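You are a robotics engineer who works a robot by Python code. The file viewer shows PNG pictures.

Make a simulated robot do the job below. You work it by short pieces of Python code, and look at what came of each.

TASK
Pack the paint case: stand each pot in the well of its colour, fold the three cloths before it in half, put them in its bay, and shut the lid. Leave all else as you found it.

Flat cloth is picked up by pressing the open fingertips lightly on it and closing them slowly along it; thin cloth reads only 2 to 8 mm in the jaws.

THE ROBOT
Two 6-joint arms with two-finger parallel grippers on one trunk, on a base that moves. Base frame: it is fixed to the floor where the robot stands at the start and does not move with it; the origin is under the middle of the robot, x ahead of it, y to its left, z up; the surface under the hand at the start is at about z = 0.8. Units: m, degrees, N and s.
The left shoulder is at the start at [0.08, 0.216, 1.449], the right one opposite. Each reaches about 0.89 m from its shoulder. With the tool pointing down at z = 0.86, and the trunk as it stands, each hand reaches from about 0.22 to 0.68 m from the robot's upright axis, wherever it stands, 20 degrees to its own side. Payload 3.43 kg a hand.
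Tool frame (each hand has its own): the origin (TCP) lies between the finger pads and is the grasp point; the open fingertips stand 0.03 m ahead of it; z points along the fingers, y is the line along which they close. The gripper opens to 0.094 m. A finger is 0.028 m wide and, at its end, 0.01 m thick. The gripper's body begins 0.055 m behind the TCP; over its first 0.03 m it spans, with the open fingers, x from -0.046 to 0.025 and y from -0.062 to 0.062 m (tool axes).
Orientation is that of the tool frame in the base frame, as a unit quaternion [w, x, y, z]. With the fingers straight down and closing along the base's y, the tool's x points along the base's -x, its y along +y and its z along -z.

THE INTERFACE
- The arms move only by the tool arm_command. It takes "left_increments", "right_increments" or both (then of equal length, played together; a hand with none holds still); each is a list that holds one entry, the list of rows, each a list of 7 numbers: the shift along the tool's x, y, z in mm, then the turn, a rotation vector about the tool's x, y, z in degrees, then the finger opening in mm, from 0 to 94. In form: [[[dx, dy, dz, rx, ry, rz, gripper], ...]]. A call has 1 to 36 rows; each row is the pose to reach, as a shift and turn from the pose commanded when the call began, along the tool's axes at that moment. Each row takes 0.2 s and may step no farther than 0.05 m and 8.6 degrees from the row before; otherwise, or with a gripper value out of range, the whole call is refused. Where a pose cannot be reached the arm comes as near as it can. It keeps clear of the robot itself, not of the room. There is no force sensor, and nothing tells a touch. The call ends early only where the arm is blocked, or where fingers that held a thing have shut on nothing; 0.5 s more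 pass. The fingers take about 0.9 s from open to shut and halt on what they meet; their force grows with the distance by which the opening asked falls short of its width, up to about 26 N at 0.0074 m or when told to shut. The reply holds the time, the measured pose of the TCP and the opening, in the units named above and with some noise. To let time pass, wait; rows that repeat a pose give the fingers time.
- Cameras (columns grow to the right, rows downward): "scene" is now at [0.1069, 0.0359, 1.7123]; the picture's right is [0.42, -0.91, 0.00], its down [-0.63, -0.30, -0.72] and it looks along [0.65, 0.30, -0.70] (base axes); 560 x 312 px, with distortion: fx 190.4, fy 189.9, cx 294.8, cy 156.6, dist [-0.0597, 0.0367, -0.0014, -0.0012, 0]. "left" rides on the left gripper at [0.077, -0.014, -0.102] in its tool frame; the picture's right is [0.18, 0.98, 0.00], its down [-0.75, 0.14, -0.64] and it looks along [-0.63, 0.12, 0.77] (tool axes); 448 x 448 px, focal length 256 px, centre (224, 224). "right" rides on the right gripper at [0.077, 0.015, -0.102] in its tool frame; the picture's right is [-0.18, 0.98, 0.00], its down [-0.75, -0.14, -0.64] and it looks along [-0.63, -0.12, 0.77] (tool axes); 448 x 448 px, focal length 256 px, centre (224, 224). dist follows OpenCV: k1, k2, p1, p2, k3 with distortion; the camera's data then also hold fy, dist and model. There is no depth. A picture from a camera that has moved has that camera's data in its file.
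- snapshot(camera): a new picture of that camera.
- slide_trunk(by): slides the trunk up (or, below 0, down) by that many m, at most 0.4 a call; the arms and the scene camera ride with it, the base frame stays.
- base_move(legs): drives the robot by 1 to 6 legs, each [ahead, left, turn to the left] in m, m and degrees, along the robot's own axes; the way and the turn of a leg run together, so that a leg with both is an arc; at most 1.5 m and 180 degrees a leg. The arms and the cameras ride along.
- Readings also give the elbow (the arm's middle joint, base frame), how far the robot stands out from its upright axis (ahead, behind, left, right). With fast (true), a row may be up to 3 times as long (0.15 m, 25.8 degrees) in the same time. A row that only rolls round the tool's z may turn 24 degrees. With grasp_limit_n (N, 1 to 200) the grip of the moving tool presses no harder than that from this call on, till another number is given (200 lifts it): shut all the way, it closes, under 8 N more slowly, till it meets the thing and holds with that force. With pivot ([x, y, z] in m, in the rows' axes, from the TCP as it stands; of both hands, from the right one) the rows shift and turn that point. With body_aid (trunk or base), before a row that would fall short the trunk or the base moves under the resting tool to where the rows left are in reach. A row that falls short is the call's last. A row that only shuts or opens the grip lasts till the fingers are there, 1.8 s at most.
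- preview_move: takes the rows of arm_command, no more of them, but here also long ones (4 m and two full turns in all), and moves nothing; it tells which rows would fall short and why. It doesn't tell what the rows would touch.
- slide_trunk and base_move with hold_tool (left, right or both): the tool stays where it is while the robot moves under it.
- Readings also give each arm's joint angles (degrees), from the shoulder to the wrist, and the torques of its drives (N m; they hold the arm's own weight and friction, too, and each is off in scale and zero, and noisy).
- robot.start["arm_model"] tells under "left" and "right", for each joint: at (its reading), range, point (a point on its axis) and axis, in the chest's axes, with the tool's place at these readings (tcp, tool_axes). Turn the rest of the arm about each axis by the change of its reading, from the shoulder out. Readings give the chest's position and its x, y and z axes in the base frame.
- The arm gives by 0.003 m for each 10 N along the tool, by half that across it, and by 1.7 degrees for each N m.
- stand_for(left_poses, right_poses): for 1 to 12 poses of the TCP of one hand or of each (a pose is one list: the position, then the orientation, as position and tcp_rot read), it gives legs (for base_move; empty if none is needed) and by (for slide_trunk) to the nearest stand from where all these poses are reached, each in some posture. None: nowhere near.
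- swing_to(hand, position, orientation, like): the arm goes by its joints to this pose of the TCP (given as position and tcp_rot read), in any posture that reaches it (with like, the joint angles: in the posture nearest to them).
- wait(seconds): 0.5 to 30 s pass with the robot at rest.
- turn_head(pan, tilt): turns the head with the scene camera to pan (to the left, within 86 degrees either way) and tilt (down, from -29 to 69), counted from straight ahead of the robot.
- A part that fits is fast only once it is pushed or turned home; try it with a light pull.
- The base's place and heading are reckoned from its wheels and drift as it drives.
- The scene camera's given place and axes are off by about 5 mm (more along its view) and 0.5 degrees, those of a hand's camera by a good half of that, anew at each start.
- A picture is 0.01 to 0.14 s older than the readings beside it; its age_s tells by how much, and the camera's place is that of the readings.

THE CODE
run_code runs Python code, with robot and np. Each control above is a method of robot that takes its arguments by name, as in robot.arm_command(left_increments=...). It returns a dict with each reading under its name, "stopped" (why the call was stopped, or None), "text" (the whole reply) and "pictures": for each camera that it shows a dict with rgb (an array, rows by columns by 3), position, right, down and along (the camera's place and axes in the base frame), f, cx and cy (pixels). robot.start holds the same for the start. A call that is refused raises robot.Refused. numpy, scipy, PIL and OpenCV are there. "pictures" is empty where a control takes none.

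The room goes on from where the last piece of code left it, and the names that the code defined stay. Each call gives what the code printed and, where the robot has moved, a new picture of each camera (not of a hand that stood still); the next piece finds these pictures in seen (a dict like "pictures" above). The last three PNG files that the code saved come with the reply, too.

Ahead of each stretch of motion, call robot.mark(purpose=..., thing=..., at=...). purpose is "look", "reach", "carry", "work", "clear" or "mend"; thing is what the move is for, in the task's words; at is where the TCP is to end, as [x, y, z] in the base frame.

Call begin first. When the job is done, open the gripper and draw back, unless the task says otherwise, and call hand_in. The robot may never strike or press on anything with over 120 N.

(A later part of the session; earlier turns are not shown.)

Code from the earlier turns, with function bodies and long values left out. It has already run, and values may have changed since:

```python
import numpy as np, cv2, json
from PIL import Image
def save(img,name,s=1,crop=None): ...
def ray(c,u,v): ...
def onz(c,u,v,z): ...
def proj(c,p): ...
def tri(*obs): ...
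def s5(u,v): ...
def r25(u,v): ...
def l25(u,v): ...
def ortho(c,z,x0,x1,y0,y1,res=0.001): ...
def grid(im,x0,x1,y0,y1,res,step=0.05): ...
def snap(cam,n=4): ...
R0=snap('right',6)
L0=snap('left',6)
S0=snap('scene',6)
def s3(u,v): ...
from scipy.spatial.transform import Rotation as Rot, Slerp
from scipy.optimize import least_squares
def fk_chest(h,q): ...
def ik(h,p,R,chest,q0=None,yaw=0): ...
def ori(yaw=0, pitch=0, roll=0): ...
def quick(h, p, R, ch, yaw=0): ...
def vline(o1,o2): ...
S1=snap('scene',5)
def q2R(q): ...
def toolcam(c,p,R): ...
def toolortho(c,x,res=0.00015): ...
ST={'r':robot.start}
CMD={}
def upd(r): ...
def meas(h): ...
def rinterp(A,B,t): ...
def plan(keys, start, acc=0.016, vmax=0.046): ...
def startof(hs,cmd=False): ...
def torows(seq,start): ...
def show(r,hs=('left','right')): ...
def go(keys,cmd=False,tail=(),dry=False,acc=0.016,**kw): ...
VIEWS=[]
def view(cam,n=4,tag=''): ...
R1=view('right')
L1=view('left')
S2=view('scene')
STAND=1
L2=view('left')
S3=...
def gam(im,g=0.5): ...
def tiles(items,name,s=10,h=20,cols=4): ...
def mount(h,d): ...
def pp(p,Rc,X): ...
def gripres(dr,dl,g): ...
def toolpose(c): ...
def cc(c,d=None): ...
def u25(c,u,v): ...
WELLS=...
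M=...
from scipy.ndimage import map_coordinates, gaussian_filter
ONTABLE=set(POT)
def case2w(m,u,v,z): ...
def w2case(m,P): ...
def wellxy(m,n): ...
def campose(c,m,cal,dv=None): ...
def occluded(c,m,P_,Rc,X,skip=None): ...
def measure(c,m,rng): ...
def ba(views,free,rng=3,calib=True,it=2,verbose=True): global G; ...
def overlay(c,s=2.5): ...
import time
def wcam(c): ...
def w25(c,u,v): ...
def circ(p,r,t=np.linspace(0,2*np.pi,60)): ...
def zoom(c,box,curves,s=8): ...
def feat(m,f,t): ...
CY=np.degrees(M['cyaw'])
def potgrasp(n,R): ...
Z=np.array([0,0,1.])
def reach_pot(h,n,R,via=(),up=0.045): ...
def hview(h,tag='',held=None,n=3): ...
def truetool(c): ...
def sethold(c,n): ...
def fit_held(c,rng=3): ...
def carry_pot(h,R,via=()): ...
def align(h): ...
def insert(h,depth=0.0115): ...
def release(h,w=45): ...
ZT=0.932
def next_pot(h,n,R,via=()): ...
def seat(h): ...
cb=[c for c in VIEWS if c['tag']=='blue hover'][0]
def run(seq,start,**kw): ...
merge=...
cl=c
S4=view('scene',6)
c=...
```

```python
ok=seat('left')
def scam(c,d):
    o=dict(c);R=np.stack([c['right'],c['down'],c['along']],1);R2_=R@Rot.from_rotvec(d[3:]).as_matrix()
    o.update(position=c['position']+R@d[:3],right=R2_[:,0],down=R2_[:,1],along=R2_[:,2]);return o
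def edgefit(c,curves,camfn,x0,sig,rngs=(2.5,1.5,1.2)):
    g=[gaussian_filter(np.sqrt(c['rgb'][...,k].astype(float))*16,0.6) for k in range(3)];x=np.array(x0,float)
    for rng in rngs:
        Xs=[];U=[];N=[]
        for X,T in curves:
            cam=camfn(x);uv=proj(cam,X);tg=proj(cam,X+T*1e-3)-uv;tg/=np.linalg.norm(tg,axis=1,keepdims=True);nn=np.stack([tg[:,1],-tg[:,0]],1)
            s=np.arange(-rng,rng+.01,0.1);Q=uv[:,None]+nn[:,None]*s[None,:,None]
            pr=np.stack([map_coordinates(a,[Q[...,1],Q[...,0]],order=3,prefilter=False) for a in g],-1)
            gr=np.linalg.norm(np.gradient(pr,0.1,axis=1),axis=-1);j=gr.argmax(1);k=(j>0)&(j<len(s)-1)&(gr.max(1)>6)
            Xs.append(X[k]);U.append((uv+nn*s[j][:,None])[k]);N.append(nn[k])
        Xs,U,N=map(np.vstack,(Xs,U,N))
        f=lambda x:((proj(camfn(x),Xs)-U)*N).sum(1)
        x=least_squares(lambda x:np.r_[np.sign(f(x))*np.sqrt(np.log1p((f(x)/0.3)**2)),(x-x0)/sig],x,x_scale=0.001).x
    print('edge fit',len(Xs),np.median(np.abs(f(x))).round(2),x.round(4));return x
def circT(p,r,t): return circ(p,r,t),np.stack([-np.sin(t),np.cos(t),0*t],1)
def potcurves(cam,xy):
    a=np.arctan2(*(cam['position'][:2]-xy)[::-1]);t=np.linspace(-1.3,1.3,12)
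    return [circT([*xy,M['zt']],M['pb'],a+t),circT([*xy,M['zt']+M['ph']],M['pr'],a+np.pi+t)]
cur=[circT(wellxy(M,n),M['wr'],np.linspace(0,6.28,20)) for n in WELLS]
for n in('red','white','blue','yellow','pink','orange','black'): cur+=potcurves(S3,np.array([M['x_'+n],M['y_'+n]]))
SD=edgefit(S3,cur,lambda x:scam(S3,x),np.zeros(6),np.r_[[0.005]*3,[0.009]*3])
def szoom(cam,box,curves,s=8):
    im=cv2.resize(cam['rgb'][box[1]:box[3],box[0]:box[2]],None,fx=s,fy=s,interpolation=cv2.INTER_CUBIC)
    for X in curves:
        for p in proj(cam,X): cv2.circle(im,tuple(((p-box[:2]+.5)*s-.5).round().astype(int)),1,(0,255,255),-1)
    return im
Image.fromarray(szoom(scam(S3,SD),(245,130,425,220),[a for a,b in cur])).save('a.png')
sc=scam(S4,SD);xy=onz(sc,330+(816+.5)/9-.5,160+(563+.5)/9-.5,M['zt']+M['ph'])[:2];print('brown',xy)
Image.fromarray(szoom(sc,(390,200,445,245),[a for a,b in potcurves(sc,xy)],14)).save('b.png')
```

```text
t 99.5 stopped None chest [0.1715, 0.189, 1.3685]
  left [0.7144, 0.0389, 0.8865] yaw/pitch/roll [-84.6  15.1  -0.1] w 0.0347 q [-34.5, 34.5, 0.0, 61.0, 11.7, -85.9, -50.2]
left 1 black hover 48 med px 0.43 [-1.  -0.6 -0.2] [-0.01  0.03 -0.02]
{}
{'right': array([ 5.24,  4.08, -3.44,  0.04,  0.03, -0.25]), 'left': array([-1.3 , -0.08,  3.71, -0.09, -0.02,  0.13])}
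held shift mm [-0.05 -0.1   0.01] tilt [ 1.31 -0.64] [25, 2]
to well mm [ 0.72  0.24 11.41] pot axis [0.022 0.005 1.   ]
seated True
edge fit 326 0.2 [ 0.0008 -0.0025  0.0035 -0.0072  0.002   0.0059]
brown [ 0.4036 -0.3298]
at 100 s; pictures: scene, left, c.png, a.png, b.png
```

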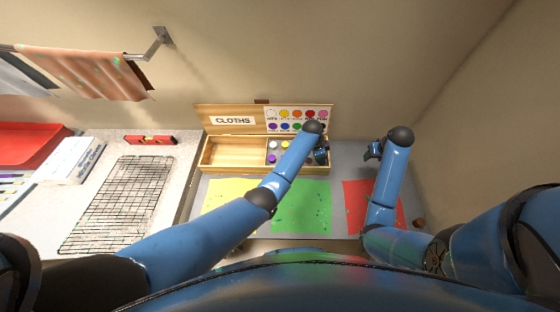

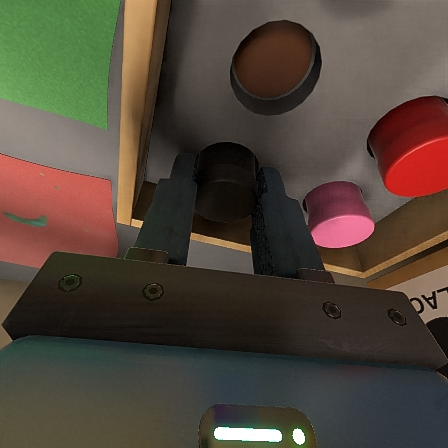

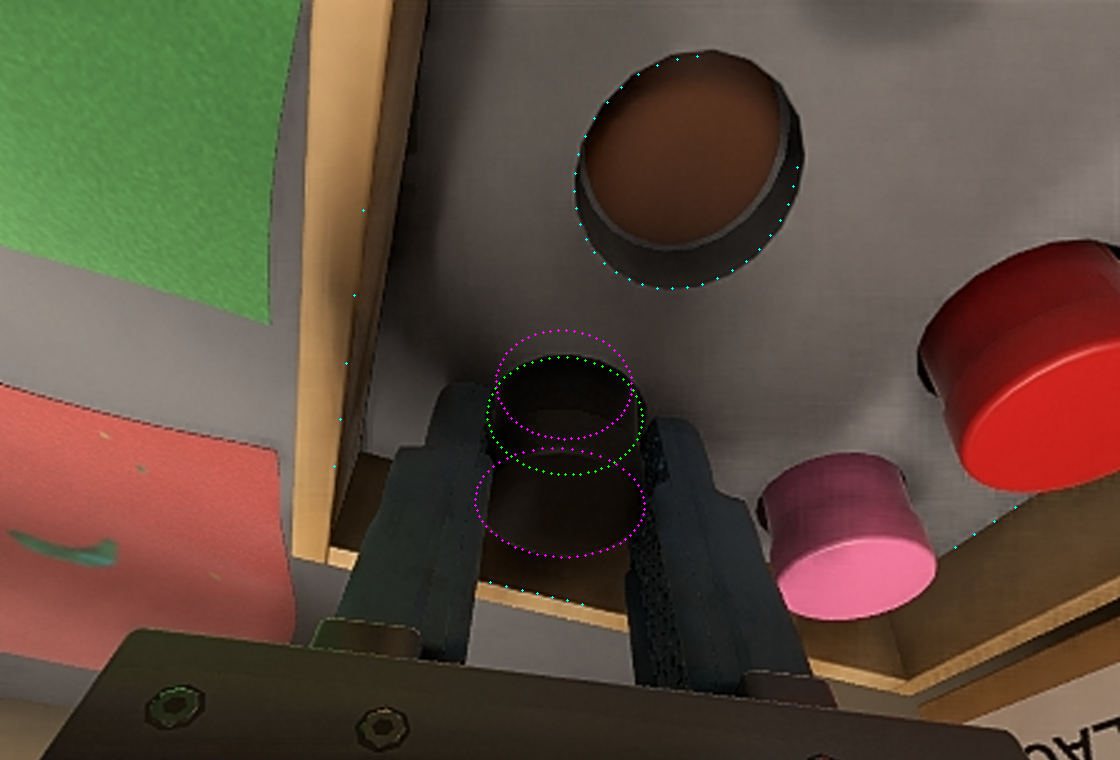

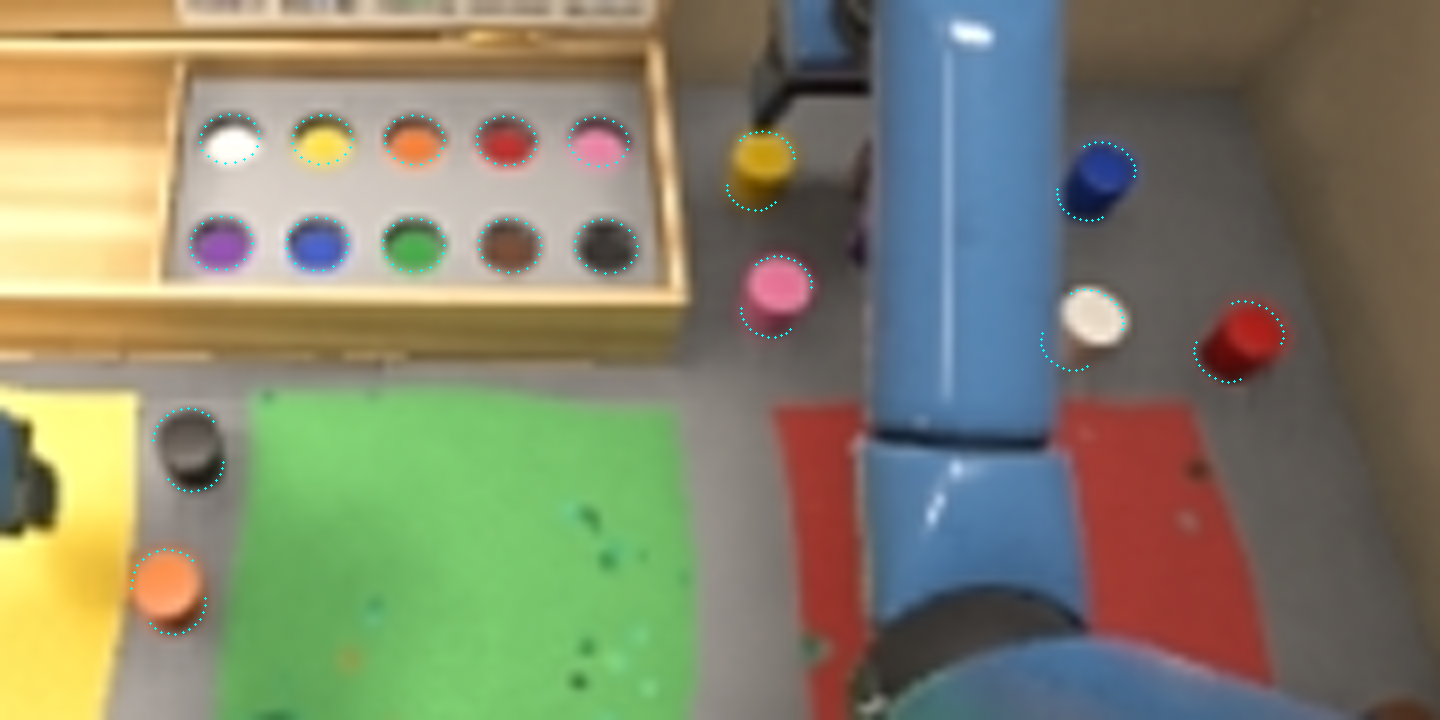

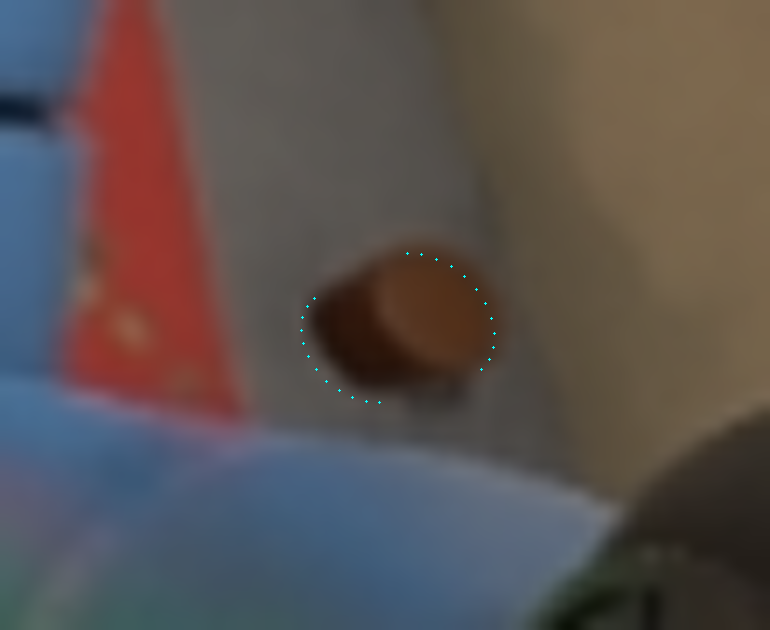

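```python
M['x_brown'],M['y_brown']=0.406,-0.332;ONTABLE.add('brown')
def cortho(cam,z,u0,u1,v0,v1,res=0.001,step=0.05,g=1):
    us=np.arange(u1,u0,-res);vs=np.arange(v1,v0,-res);U,V=np.meshgrid(us,vs,indexing='ij')
    X=case2w(M,U.ravel(),V.ravel(),z);uv=proj(cam,X);uv[(X-cam['position'])@cam['along']<0.01]=-10
    uv=uv.reshape(U.shape+(2,)).astype(np.float32)
    im=cv2.remap(gam(cam['rgb'],g),uv[...,0],uv[...,1],cv2.INTER_CUBIC)
    for x in np.arange(np.ceil(u0/step)*step,u1,step):
        r_=int(round((u1-x)/res));im[r_:r_+1,::5]=255;cv2.putText(im,'%.2f'%x,(0,r_-2),0,0.4,(0,255,255),1)
    for y in np.arange(np.ceil(v0/step)*step,v1,step):
        c_=int(round((v1-y)/res));im[::5,c_:c_+1]=255;cv2.putText(im,'%.2f'%y,(c_+2,12),0,0.4,(0,255,255),1)
    return im
S5=scam(view('scene',5),SD)
Image.fromarray(np.vstack([cortho(c_,0.802,-0.32,0.02,-0.42,0.68,0.0007) for c_ in(scam(S4,SD),S5)])).save('a.png')
def cuv(c,u,v,z=0.802): return np.array(w2case(M,onz(*w25(c,u,v),z))).round(4)
print('yellow FL',cuv(L0,648,636),cuv(L2,879,396),'FR',cuv(L2,453,321),'NR',cuv(L0,250,100),'NL',cuv(L0,839,273))
print('green NL',cuv(L0,90,59),cuv(L1,782,218),'NR',cuv(L1,225,80),'FR',cuv(R0,681,126),'FL',cuv(L2,325,304))
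print('red FL',cuv(R0,579,143),cuv(R1,1067,92),'FR',cuv(R0,160,202),cuv(R1,497,219),'NL',cuv(L1,40,43))
# divider, bay floor and counter
cw=[c for c in VIEWS if c['tag']=='white hover'][0];cy_=[c for c in VIEWS if c['tag']=='yellow hover'][0]
for nm,o in[('divider back',[w25(cy_,859,497),w25(cb,822,612)]),('divider back L',[w25(cy_,877,494),w25(cb,838,611)]),('divider front',[w25(cb,944,203),w25(cw,1034,397)])]:
    p,e=tri(*o);print(nm,np.round(w2case(M,p),4),p[2].round(4),e)
for c_,uv in((cy_,(1000,338)),(cb,(1000,467))):
    o,d=ray(*w25(c_,*uv));u_=lambda t:w2case(M,o+d*t)[0];t=(M['D']-M['wt']-u_(0))/(u_(1)-u_(0));print('bay floor z',(o+d*t)[2])
for nm,o in[('counter near top corner',[(scam(S4,SD),140+88/4,90+666/4),(scam(S0,SD),130+447/6,150+367/6),(scam(S1,SD),420/3,655/3)]),('counter far top corner',[(scam(S4,SD),140+251/4,90+160/4),(scam(S1,SD),546/3,357/3),(scam(S0,SD),220+248/5,100+222/5)]),
   ('handle top L',[(scam(S4,SD),140+457/4,90+37/4),(scam(S2,SD),150+416/6,80+66/6),(scam(S0,SD),220+451/5,100+172/5)]),('handle top R',[(scam(S4,SD),140+516/4,90+37/4),(scam(S2,SD),150+491/6,80+66/6),(scam(S0,SD),220+501/5,100+184/5)]),
   ('lid top R',[(scam(S4,SD),140+774/4,90+57/4),(scam(S2,SD),150+817/6,80+86/6),(scam(S0,SD),220+745/5,100+286/5)])]:
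    p,e=tri(*[(a,b-.5,c_-.5) for a,b,c_ in o]);print(nm,np.round(w2case(M,p),4),p.round(4),e)
```

```text
yellow FL [-0.0285  0.5591] [-0.0269  0.5588] FR [-0.0242  0.3121] NR [-0.2643  0.3132] NL [-0.2674  0.5596]
green NL [-0.2618  0.2575] [-0.2621  0.2549] NR [-0.2693  0.0112] FR [-0.028  -0.0034] FL [-0.0201  0.2443]
red FL [-0.0258 -0.0594] [-0.0263 -0.0596] FR [-0.0212 -0.305 ] [-0.0226 -0.3073] NL [-0.2683 -0.0591]
divider back [0.1713 0.2913] 0.8663 [0.0001, 0.0001]
divider back L [0.1706 0.2965] 0.8669 [0.0004, 0.0004]
divider front [0.0121 0.2873] 0.8709 [0.0007, 0.0007]
bay floor z 0.8078926563965582
bay floor z 0.8093219809436171
counter near top corner [-0.3578  0.6302] [0.3536 0.6585 0.8536] [0.001, 0.0027, 0.0017]
counter far top corner [0.2512 0.6545] [0.9625 0.6328 0.8275] [0.0004, 0.0008, 0.0006]
handle top L [0.206  0.3252] [0.8904 0.3083 1.0755] [0.0025, 0.0002, 0.0023]
handle top R [0.2072 0.2653] [0.8867 0.2485 1.0765] [0.0014, 0.0028, 0.0031]
lid top R [ 0.2025 -0.0008] [ 0.8601 -0.0163  1.0576] [0.0005, 0.0017, 0.002]
at 100 s; pictures: a.png
```

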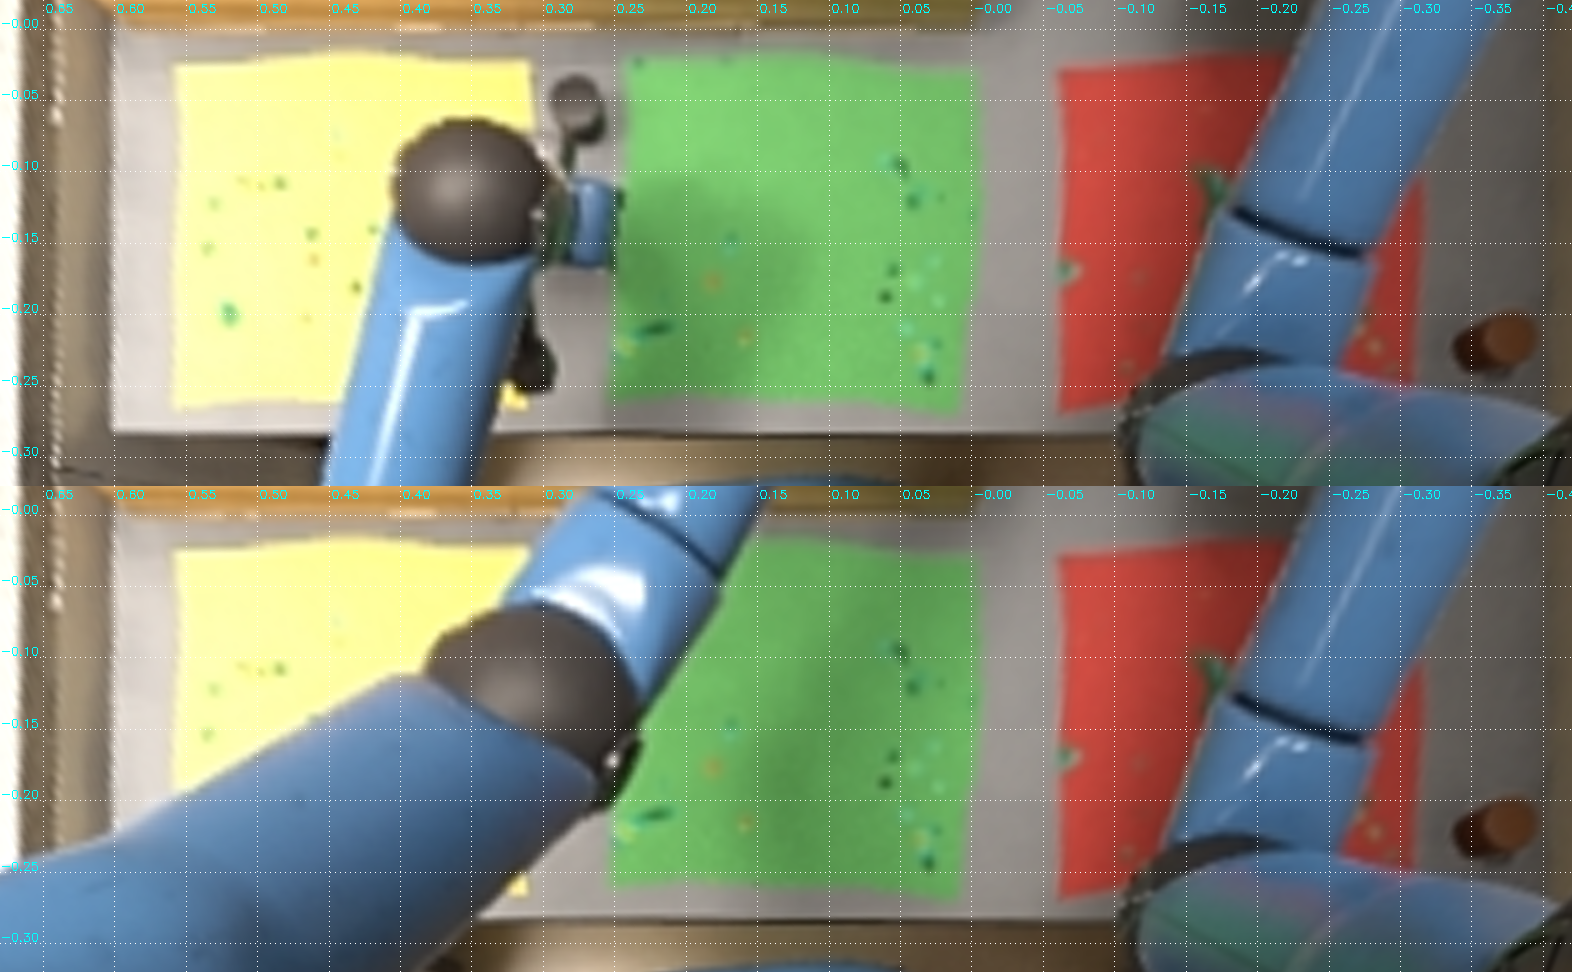

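```python
def rel2w(p,R,dz=0):
    ch=np.array(ST['r']['chest position']);Zr=Rot.from_euler('z',ST['r']['robot x, y, heading'][2],degrees=True).as_matrix()
    return Zr@np.array([p[0],p[1],0])+[ch[0],ch[1],p[2]+dz],Zr@R
def prev_rel(poses,cz):
    st=startof(['left','right']);dz=ST['r']['chest position'][2]-cz
    seq=[{h:(*rel2w(p,R,dz),20) for h,(p,R) in zip(('left','right'),ps)} for ps in poses]
    return robot.preview_move(**torows(seq,st))['text']
def foldposes(xf,yc,pe=45):
    out=[[((0.5,0.2,0.97),ori(0,20)),((0.5,-0.2,0.97),ori(0,20))]]
    for x,z,pt in((xf,0.801,0),(xf-0.05,0.87,15),(xf-0.115,0.895,28),(xf-0.19,0.85,pe-5),(xf-0.225,0.815,pe)):
        R=ori(0,pt);out.append([(np.array([x,yc+s*0.09,z])-0.03*R[:,2],R) for s in(1,-1)])
    return out
for xf,yc,cz,pe in[(0.585,0.155,1.37,45),(0.585,0.1,1.37,45),(0.55,0.1,1.37,45),(0.55,0.155,1.37,45),(0.47,0.0,1.37,30),(0.52,0.0,1.37,45),(0.6,0.155,1.37,55)]:
    print(xf,yc,cz,pe,prev_rel(foldposes(xf,yc,pe),cz)[:400])
    for ps in foldposes(xf,yc,pe)[1::2]: print('    ',[(ik(h,p,R,(0,0,cz))[0].round(0).tolist()) for h,(p,R) in zip(('left','right'),ps)])
```

```text
0.585 0.155 1.37 45 left hand would fall short: row 6 (row 6: the arm would meet the robot's body; short by 0.007 m and 1.0 degrees; the last pose is in reach with the trunk moved by 0.1 m; with body_aid the robot looks for a place from which the rows are in reach)
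right hand would fall short: row 6 (row 6: the arm would meet the robot's body; short by 0.051 m and 4.0 degrees; no clear posture reaches the last pose f
     [[3.0, 25.0, 0.0, 68.0, 0.0, -93.0, -3.0], [-29.0, 42.0, 0.0, 38.0, 0.0, -80.0, 29.0]]
     [[6.0, -10.0, 0.0, 124.0, 3.0, -86.0, -5.0], [-45.0, 8.0, 0.0, 104.0, -19.0, -92.0, 41.0]]
     [[14.0, -38.0, 0.0, 120.0, 16.0, -39.0, -23.0], [-68.0, -8.0, 0.0, 100.0, -42.0, -76.0, 72.0]]
0.585 0.1 1.37 45 right hand would fall short: row 6 (row 6: the arm would meet the robot's body; short by 0.004 m and 0.0 degrees; no clear posture reaches the last pose from here; it does with the base 0.0 m ahead and 0.1 to the left; it does with the tool turned by [0.0, 15.0, 0.0] degrees about the base axes; with body_aid the robot looks for a place from which the rows are in reach)
     [[-3.0, 25.0, 0.0, 68.0, 0.0, -93.0, 3.0], [-24.0, 35.0, 0.0, 51.0, -0.0, -86.0, 24.0]]
     [[-5.0, -10.0, 0.0, 124.0, -2.0, -86.0, 5.0], [-39.0, 3.0, 0.0, 111.0, -17.0, -91.0, 35.0]]
     [[-13.0, -38.0, 0.0, 120.0, -14.0, -39.0, 20.0], [-63.0, -16.0, 0.0, 107.0, -41.0, -72.0, 70.0]]
0.55 0.1 1.37 45 right hand would fall short: row 6 (row 6: the arm would meet the robot's body; short by 0.041 m and 3.0 degrees; no clear posture reaches the last pose from here; it does with the base 0.0 m ahead and 0.1 to the left; it does with the tool turned by [0.0, 15.0, 0.0] degrees about the base axes; with body_aid the robot looks for a place from which the rows are in reach)
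     [[-3.0, 19.0, 0.0, 77.0, 0.0, -96.0, 3.0], [-26.0, 28.0, 0.0, 63.0, 0.0, -91.0, 26.0]]
     [[-6.0, -15.0, 0.0, 129.0, -3.0, -85.0, 5.0], [-43.0, -1.0, 0.0, 115.0, -19.0, -93.0, 38.0]]
     [[-18.0, -43.0, 0.0, 122.0, -21.0, -37.0, 30.0], [-71.0, -18.0, 0.0, 109.0, -43.0, -77.0, 76.0]]
0.55 0.155 1.37 45 left hand would fall short: row 6 (row 6: the arm would meet the robot's body; short by 0.044 m and 5.0 degrees; no clear posture reaches the last pose from here; it does with the base 0.1 m ahead and 0.0 to the left; it does with the tool turned by [0.0, 15.0, 0.0] degrees about the base axes; with body_aid the robot looks for a place from which the rows are in reach)
right hand would fall short:
     [[4.0, 19.0, 0.0, 77.0, 0.0, -96.0, -4.0], [-31.0, 34.0, 0.0, 53.0, 0.0, -87.0, 31.0]]
     [[7.0, -15.0, 0.0, 129.0, 3.0, -85.0, -6.0], [-49.0, 5.0, 0.0, 108.0, -21.0, -94.0, 44.0]]
     [[20.0, -43.0, 0.0, 122.0, 24.0, -38.0, -34.0], [-74.0, -10.0, 0.0, 102.0, -44.0, -80.0, 77.0]]
0.47 0.0 1.37 30 left hand would fall short: row 6 (row 6: the arm would meet the robot's body; short by 0.019 m and 2.0 degrees; no clear posture reaches the last pose from here; it does with the base -0.071 m ahead and 0.071 to the left; it does with the tool turned by [0.0, 15.0, 0.0] degrees about the base axes; with body_aid the robot looks for a place from which the rows are in reach)
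right hand would fall s
     [[-18.0, 9.0, 0.0, 91.0, 0.0, -100.0, 18.0], [-18.0, 9.0, 0.0, 91.0, -0.0, -100.0, 18.0]]
     [[-37.0, -22.0, 0.0, 134.0, -17.0, -89.0, 34.0], [-37.0, -22.0, 0.0, 134.0, -17.0, -89.0, 34.0]]
     [[-69.0, -36.0, 0.0, 126.0, -28.0, -80.0, 72.0], [-69.0, -36.0, 0.0, 126.0, -28.0, -80.0, 72.0]]
0.52 0.0 1.37 45 left hand would fall short: row 6 (row 6: the arm would meet the robot's body; short by 0.019 m and 2.0 degrees; no clear posture reaches the last pose from here; it does with the base -0.071 m ahead and 0.071 to the left; it does with the tool turned by [-11.0, 0.0, -11.0] degrees about the base axes; with body_aid the robot looks for a place from which the rows are in reach)
right hand would fal
     [[-16.0, 16.0, 0.0, 81.0, 0.0, -97.0, 16.0], [-16.0, 16.0, 0.0, 81.0, -0.0, -97.0, 16.0]]
     [[-30.0, -15.0, 0.0, 128.0, -14.0, -89.0, 28.0], [-30.0, -15.0, 0.0, 128.0, -14.0, -89.0, 28.0]]
     [[-69.0, -35.0, 0.0, 119.0, -44.0, -71.0, 79.0], [-69.0, -35.0, 0.0, 119.0, -44.0, -71.0, 79.0]]
0.6 0.155 1.37 55 left hand would fall short: row 6 (row 6: the arm would meet the robot's body; short by 0.017 m and 2.0 degrees; the last pose is in reach with the trunk moved by 0.1 m; with body_aid the robot looks for a place from which the rows are in reach)
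right hand would fall short: row 5, 6 (row 5: the arm would meet the robot's body; short by 0.01 m and 2.0 degrees; no clear posture reaches the last pose
     [[3.0, 28.0, 0.0, 63.0, 0.0, -91.0, -3.0], [-28.0, 48.0, 0.0, 26.0, 0.0, -74.0, 28.0]]
     [[6.0, -7.0, 0.0, 121.0, 3.0, -86.0, -5.0], [-44.0, 10.0, 0.0, 102.0, -19.0, -91.0, 40.0]]
     [[16.0, -38.0, 0.0, 114.0, 31.0, -26.0, -38.0], [-70.0, -8.0, 0.0, 95.0, -54.0, -72.0, 81.0]]
at 100 s; pictures: scene
```

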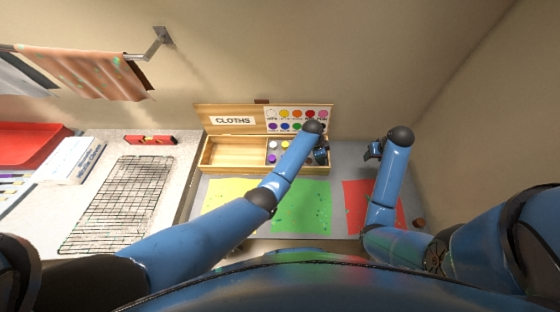

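```python
release('left',45)
pr_,Rr_=meas('right');pl_,Rl_=meas('left');R=ori(CY-62,15);g=potgrasp('brown',R)
robot.mark(purpose='reach',thing='brown pot',at=g.round(3).tolist())
st=startof(['left','right'])
pL,RL=rel2w((0.535,0.185,0.945),ori(0,10))
sl=plan([{'left':(np.r_[pl_[:2],ZT+0.008],Rl_,45),'b':0.02},{'left':(pL,RL,50)}],{'left':st['left']})
sr=plan([{'right':(g+0.06*Z,R,58),'b':0.035},{'right':(g,R,58),'v':0.022}],{'right':st['right']})
seq=merge(sl,sr,st);seq.append({'right':(g,R,0),'left':seq[-1]['left']})
r=run(seq,st,grasp_limit_n=12)
c=hview('right','brown gripped');p_,R_=meas('right');M['x_brown'],M['y_brown']=(p_+0.019*R_[:,2])[:2]
ba([c],['x_brown','y_brown'],rng=7,calib=False,verbose=False);ba([c],['x_brown','y_brown'],rng=3,calib=False);Image.fromarray(overlay(c)[:760]).save('b.png')
```

```text
t 105.7 stopped None chest [0.1715, 0.189, 1.3685]
  left [0.7044, 0.378, 0.9464] yaw/pitch/roll [ 0.2 10.3  0.3] w 0.0507 q [-4.1, 13.9, 0.0, 105.3, -1.1, -109.0, 3.7]
  right [0.4036, -0.3275, 0.8517] yaw/pitch/roll [-66.7  14.8  -0.3] w 0.0346 q [62.8, -10.9, 0.0, 115.5, -1.3, -89.8, 4.0]
right 1 brown gripped 29 med px 0.21 [ 0.  -0.  -0.2] [ 0.01  0.   -0.  ]
{'x_brown': 0.4053, 'y_brown': -0.3318}
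{'right': array([ 5.24,  4.08, -3.44,  0.04,  0.03, -0.25]), 'left': array([-1.3 , -0.08,  3.71, -0.09, -0.02,  0.13])}
at 106 s; pictures: scene, right, left, b.png
```

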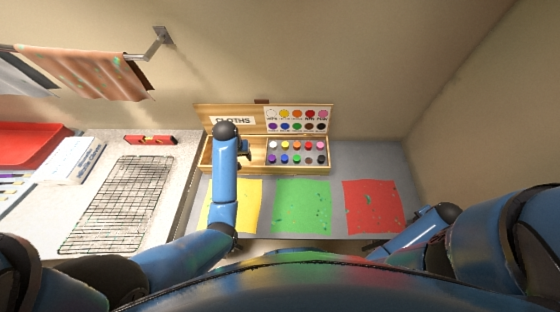

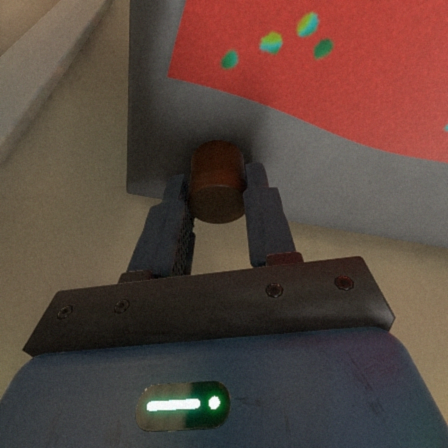

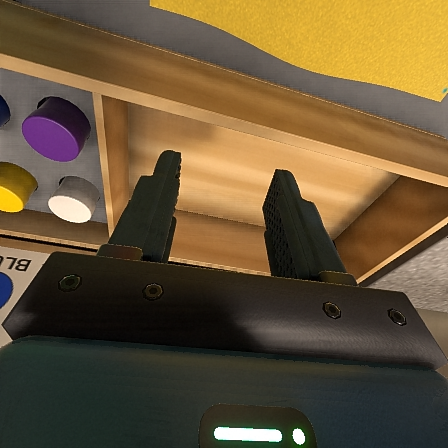

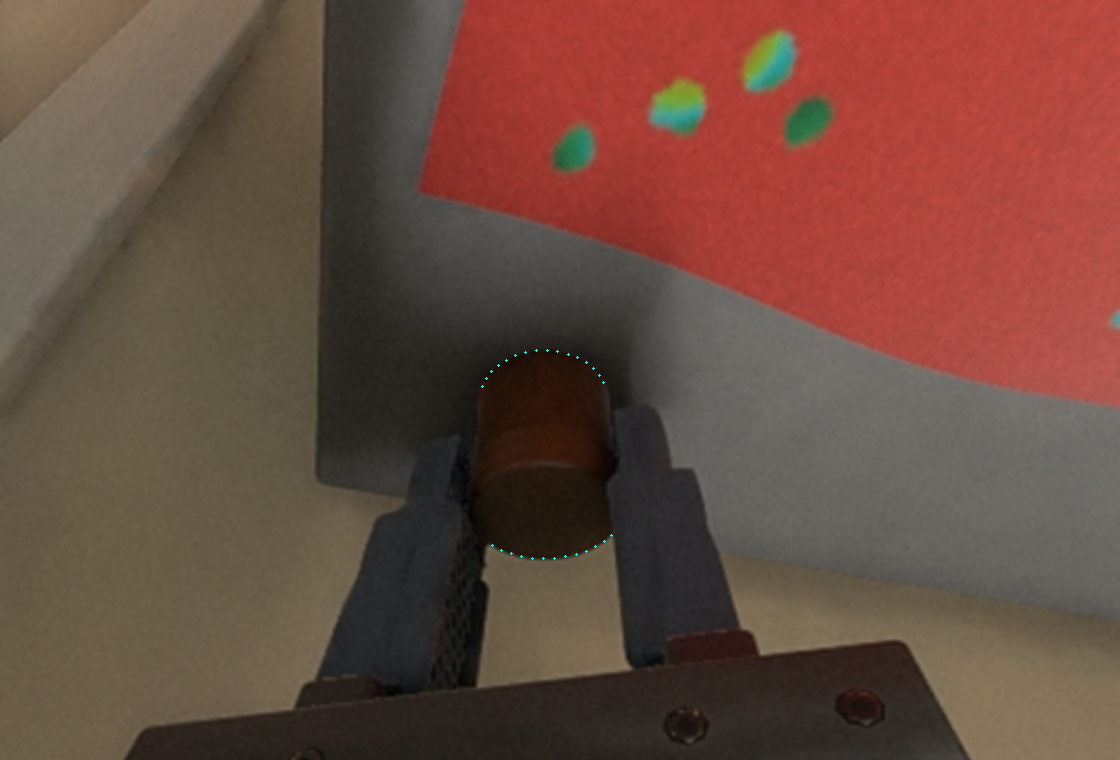

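```python
print('red NR',cuv(c,419,191))
sethold(c,'brown');c=carry_pot('right',ori(CY,15))
```

```text
red NR [-0.2629 -0.3081]
held {'n': 'brown', 'b': array([ 0.0088, -0.0001,  0.0506]), 'ax': array([-0.2566, -0.0044, -0.9665])}
t 109.7 stopped None chest [0.1715, 0.1892, 1.3685]
  right [0.7145, 0.0899, 0.9075] yaw/pitch/roll [-4.9 15.2 -0. ] w 0.0346 q [-16.2, 12.9, 0.0, 98.6, -5.6, -97.3, 19.9]
right 1 brown hover 98 med px 0.12 [-0.6 -0.2 -0.1] [-0.   -0.   -0.01]
{}
{'right': array([ 5.24,  4.08, -3.44,  0.04,  0.03, -0.25]), 'left': array([-1.3 , -0.08,  3.71, -0.09, -0.02,  0.13])}
held shift mm [ 0.03 -0.05 -0.25] tilt [0.16 0.8 ] [27, 29]
to well mm [ 1.09  0.59 -8.08] pot axis [ 0.009 -0.001  1.   ]
at 110 s; pictures: scene, right, a.png
```

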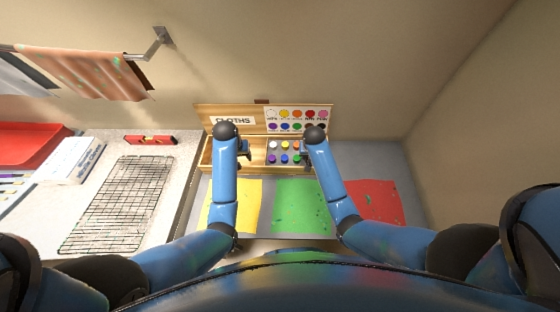

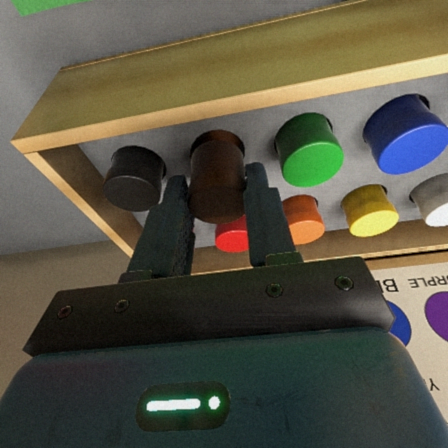

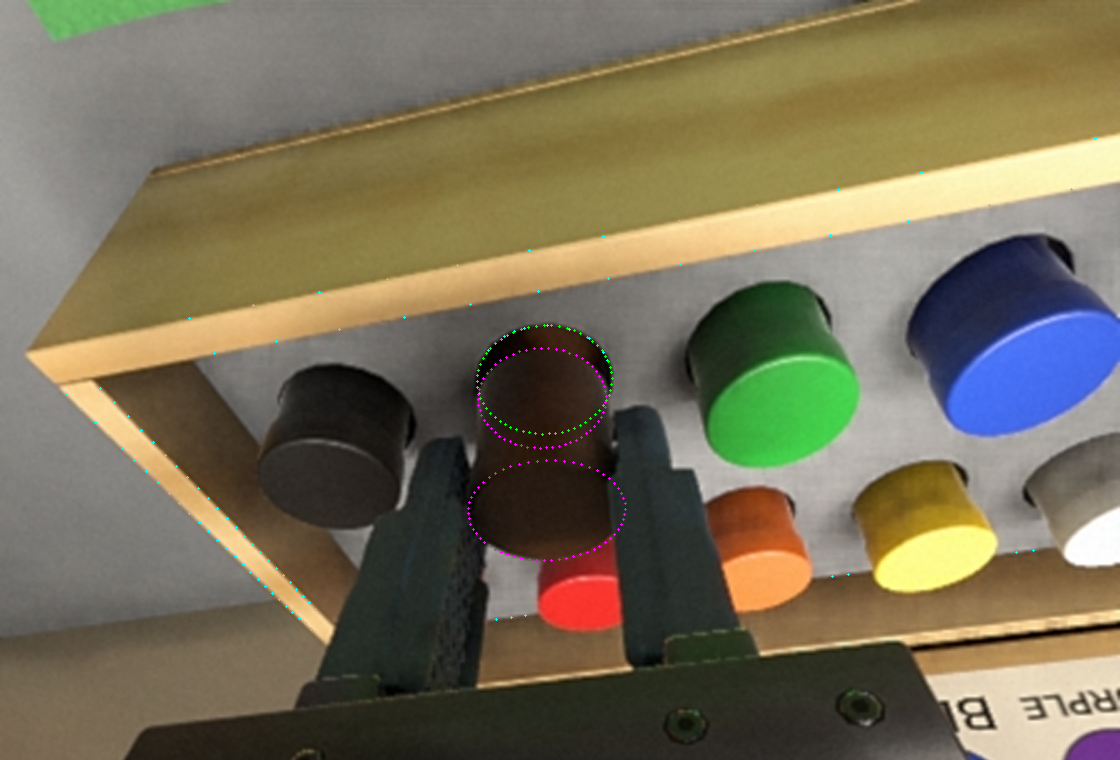

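```python
def drive(u,v,dh=0):
    global STAND
    x,y,hd=ST['r']['robot x, y, heading'];t=case2w(M,u,v,0)[:2];turn=np.degrees(M['cyaw'])+dh-hd
    if abs(turn)<1.0: turn=0
    a=np.radians(hd+turn/2);d=t-[x,y]
    leg=[float(np.cos(a)*d[0]+np.sin(a)*d[1]),float(-np.sin(a)*d[0]+np.cos(a)*d[1]),float(turn)]
    r=upd(robot.base_move(legs=[leg]));STAND+=1;CMD.clear();show(r);print(np.round(leg,3),r['robot x, y, heading'],np.round(w2case(M,r['robot x, y, heading'][:2]),3));return r
if seat('right'):
    release('right',43)
    pr_,Rr_=meas('right');pR,RR=rel2w((0.535,-0.005,0.945),ori(0,10))
    robot.mark(purpose='reach',thing='yellow cloth',at=case2w(M,-0.1,0.34,0.945).round(3).tolist())
    go([{'right':(np.r_[pr_[:2],ZT+0.008],Rr_,43),'b':0.02},{'right':(pR,RR,50)}])
    drive(-0.635,0.345)
    S6=scam(view('scene',4),SD);Lc_=hview('left');Rc_=hview('right')
```

```text
t 110.9 stopped None chest [0.1715, 0.1892, 1.3685]
  right [0.715, 0.0911, 0.8877] yaw/pitch/roll [-4.9 15.2 -0. ] w 0.0346 q [-16.4, 12.3, 0.0, 95.8, -5.6, -93.9, 20.3]
right 1 brown hover 71 med px 0.13 [-0.2  0.2 -0.3] [ 0.01  0.   -0.  ]
{}
{'right': array([ 5.24,  4.08, -3.44,  0.04,  0.03, -0.25]), 'left': array([-1.3 , -0.08,  3.71, -0.09, -0.02,  0.13])}
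held shift mm [0.02 0.03 0.24] tilt [-0.1  -1.42] [25, 15]
to well mm [-0.78 -0.91 12.08] pot axis [-0.016  0.     1.   ]
seated True
t 113.4 stopped None chest [0.1716, 0.1892, 1.3685]
  right [0.7065, 0.1889, 0.9449] yaw/pitch/roll [ 0.7 10.  -0.3] w 0.0496 q [-27.0, 21.6, 0.0, 93.7, -4.9, -106.4, 24.8]
t 116.1 stopped None chest [0.0525, 0.4064, 1.3685]
  left [0.6006, 0.5464, 0.9466] yaw/pitch/roll [-5.  10.3  0.3] w 0.0507 q [-4.1, 13.9, 0.0, 105.3, -1.1, -109.0, 3.6]
  right [0.5854, 0.3569, 0.9452] yaw/pitch/roll [-4.5 10.  -0.3] w 0.0496 q [-26.9, 21.5, 0.0, 93.7, -4.8, -106.3, 24.8]
[-0.124  0.205 -5.207] [0.0498, 0.4055, -5.0] [-0.64   0.353]
at 116 s; pictures: scene, right, left, a.png, c.png
```

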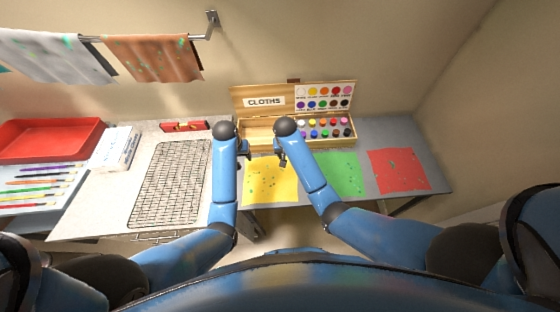

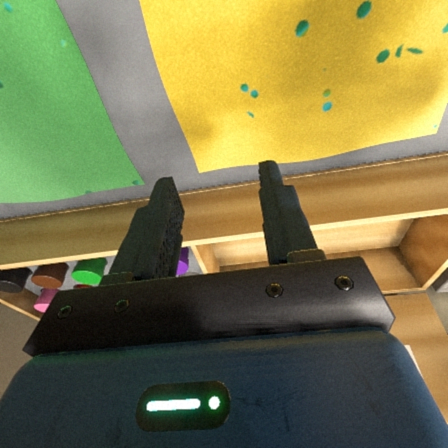

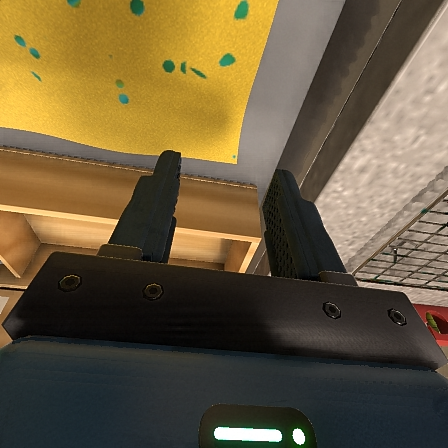

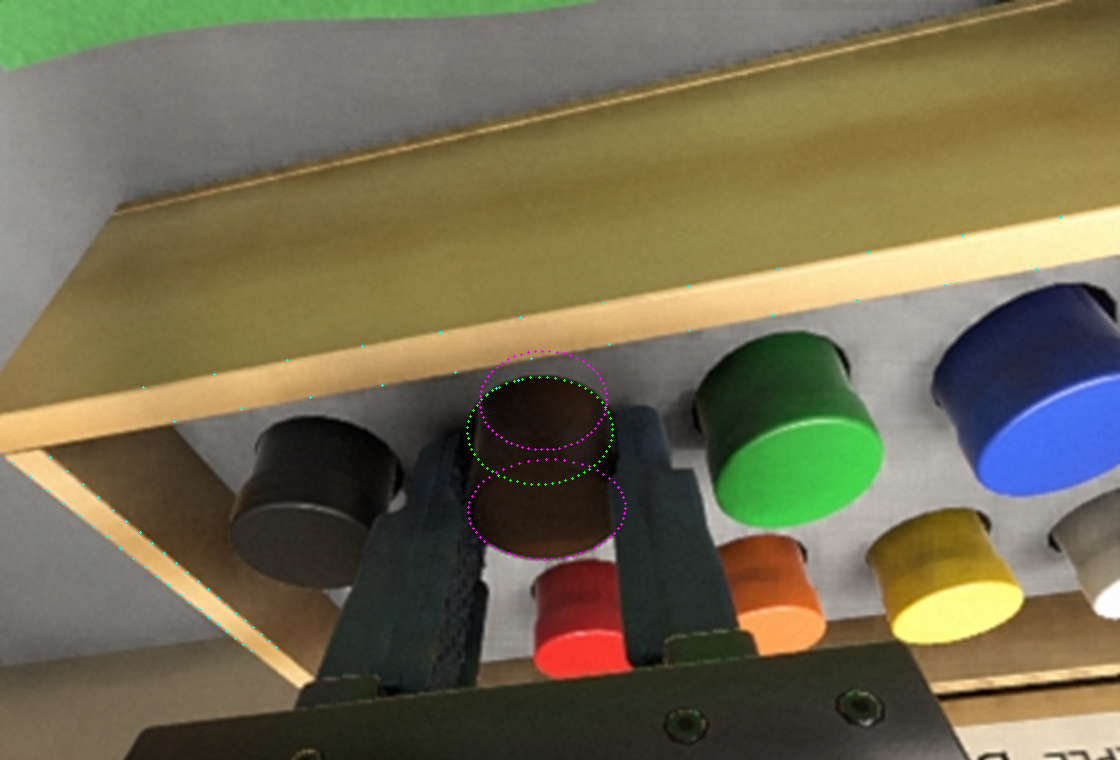

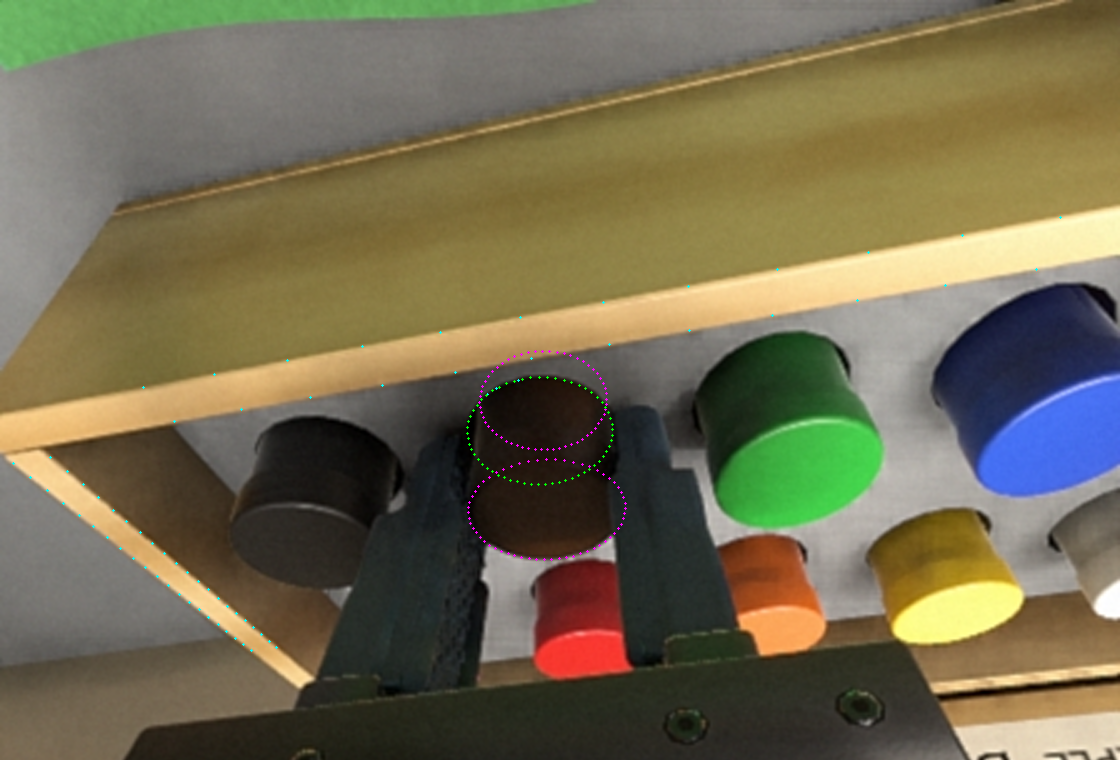

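```python
def refresh(n=3):
    out={}
    r=dict(ST['r'])
    for h in('left','right'):
        c=hview(h,'',n=n);p,R=toolpose(c);q=Rot.from_matrix(R).as_quat()
        r[h+'_position']=p.tolist();r[h+'_tcp_rot']=[q[3],*q[:3]];out[h]=c
    ST['r']=r;return out['left'],out['right']
Lc_,Rc_=refresh();print(meas('left')[0],meas('right')[0])
def both(z,u0,u1,v0,v1,res=0.0005,name='a.png',step=0.025):
    Image.fromarray(np.vstack([cortho(cc(c_),z,u0,u1,v0,v1,res,step) for c_ in(Lc_,Rc_)])).save(name)
both(0.802,-0.2,0.02,0.2,0.62,0.0004)
both(M['zr'],-0.03,0.12,0.0,0.62,0.0005,'b.png')
for a,b in[((138,7),(364,9)),((169,66),(383,56)),((124,99),(327,106)),((19,40.5),(244,87.5)),((35,53),(254.5,93.5))]:
    p,e=tri((cc(Lc_),*a),(cc(Rc_),*b));print(p,e)
```

```text
[0.6007 0.5463 0.9465] [0.5853 0.357  0.9452]
[0.5552 0.4767 0.7972] [0.0002, 0.0002]
[0.5909 0.4962 0.7979] [0.0, 0.0]
[0.6219 0.4538 0.7977] [0.0003, 0.0003]
[0.5845 0.3822 0.7992] [0.0001, 0.0001]
[0.5923 0.3902 0.7985] [0.0001, 0.0001]
at 116 s; pictures: a.png, b.png
```

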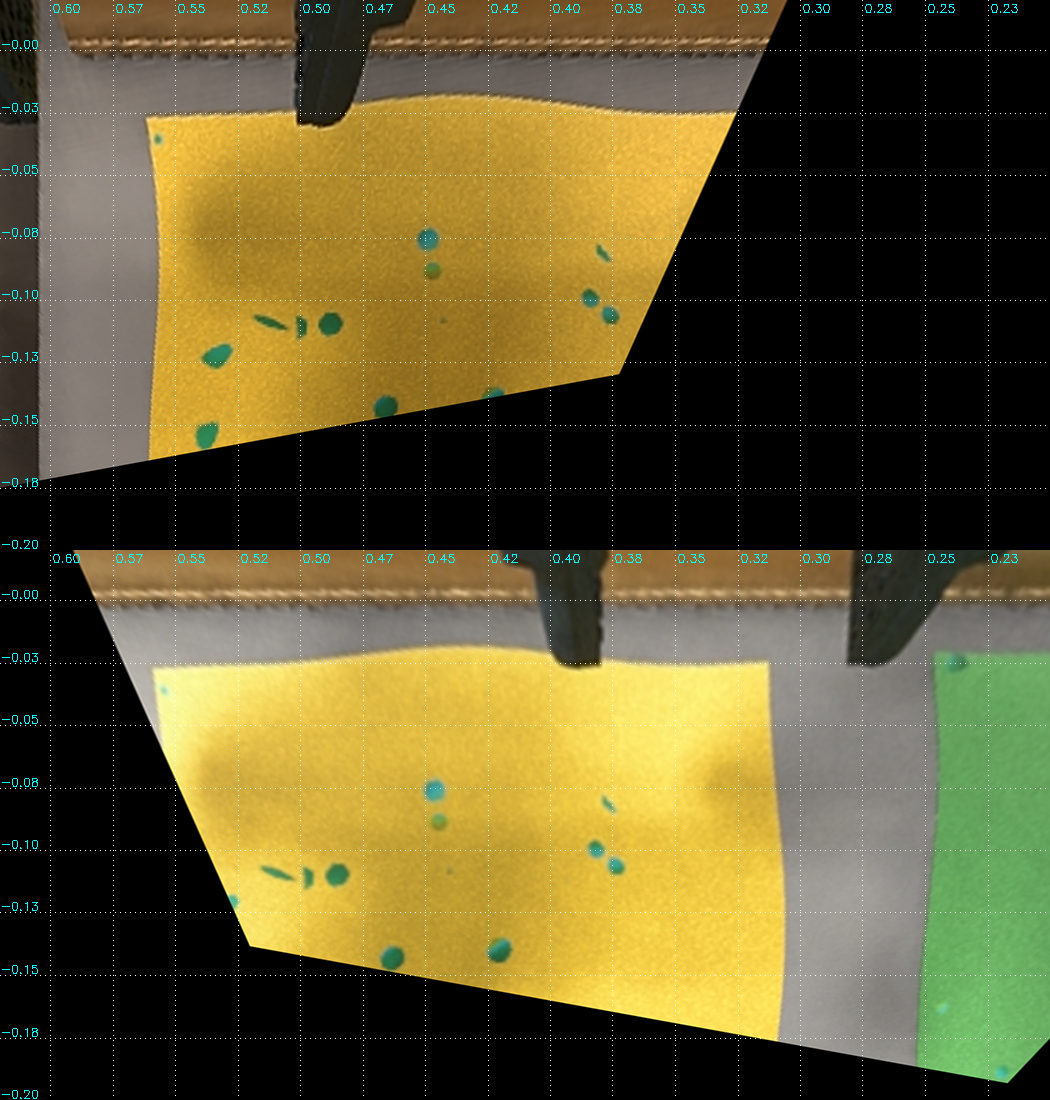

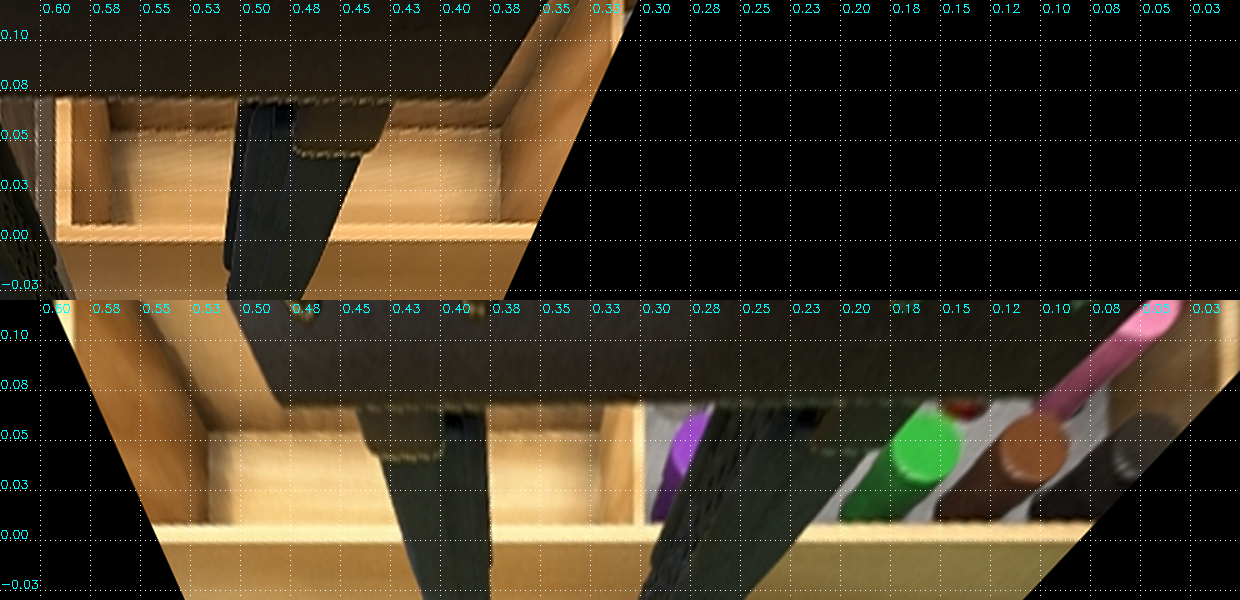

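```python
def tip(u,v,z,pitch=0,yaw=0,roll=0):
    R=ori(np.degrees(M['cyaw'])+yaw,pitch,roll);return case2w(M,u,v,z)-0.03*R[:,2],R
def K2(l,r,g,**kw): return dict(left=(*tip(*l),g),right=(*tip(*r),g),**kw)
def tips():
    for h in('left','right'):
        p,R=meas(h);t=p+0.03*R[:,2];print(h,'tip uvz',np.round([*w2case(M,t),t[2]],4),'w',ST['r'][h+'_gripper_width'],'tq',ST['r'][h+'_joint torques'])
W0=44;PZ=0.8003
robot.mark(purpose='reach',thing='yellow cloth',at=tip(-0.029,0.532,PZ)[0].round(3).tolist())
r=go([K2((-0.032,0.532,0.84,4),(-0.031,0.3415,0.84,4),W0,b=0.02),K2((-0.030,0.532,0.812,2),(-0.029,0.3415,0.812,2),W0,v=0.02,b=0.004),K2((-0.030,0.532,PZ,2),(-0.029,0.3415,PZ,2),W0,v=0.005)],grasp_limit_n=200)
tips()
def qs_tau(h):
    return np.array(ST['r'][h+'_joint torques'])
Lc_,Rc_=hview('left'),hview('right')
Image.fromarray(np.hstack([cv2.resize(c_['rgb'][60:260,100:340],None,fx=3.3,fy=3.3,interpolation=cv2.INTER_CUBIC) for c_ in(Rc_,Lc_)])).save('a.png')
```

```text
t 118.3 stopped None chest [0.0524, 0.405, 1.3686]
  left [0.6715, 0.533, 0.8315] yaw/pitch/roll [-4.9  1.7  0.1] w 0.0431 q [-3.8, 27.9, 0.0, 63.4, -0.2, -89.7, 3.9]
  right [0.6566, 0.343, 0.8314] yaw/pitch/roll [-4.5  2.3 -0. ] w 0.0446 q [-21.6, 36.4, 0.0, 48.9, -0.8, -83.2, 21.3]
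left tip uvz [-0.0297  0.5312  0.8015] w 0.0431 tq [1.22, 15.81, -0.5, 5.26, 0.03, 0.16, 0.05]
right tip uvz [-0.0287  0.3406  0.8014] w 0.0446 tq [1.58, 16.3, -0.69, 6.52, 0.3, 0.19, 0.21]
at 118 s; pictures: scene, right, left, a.png
```

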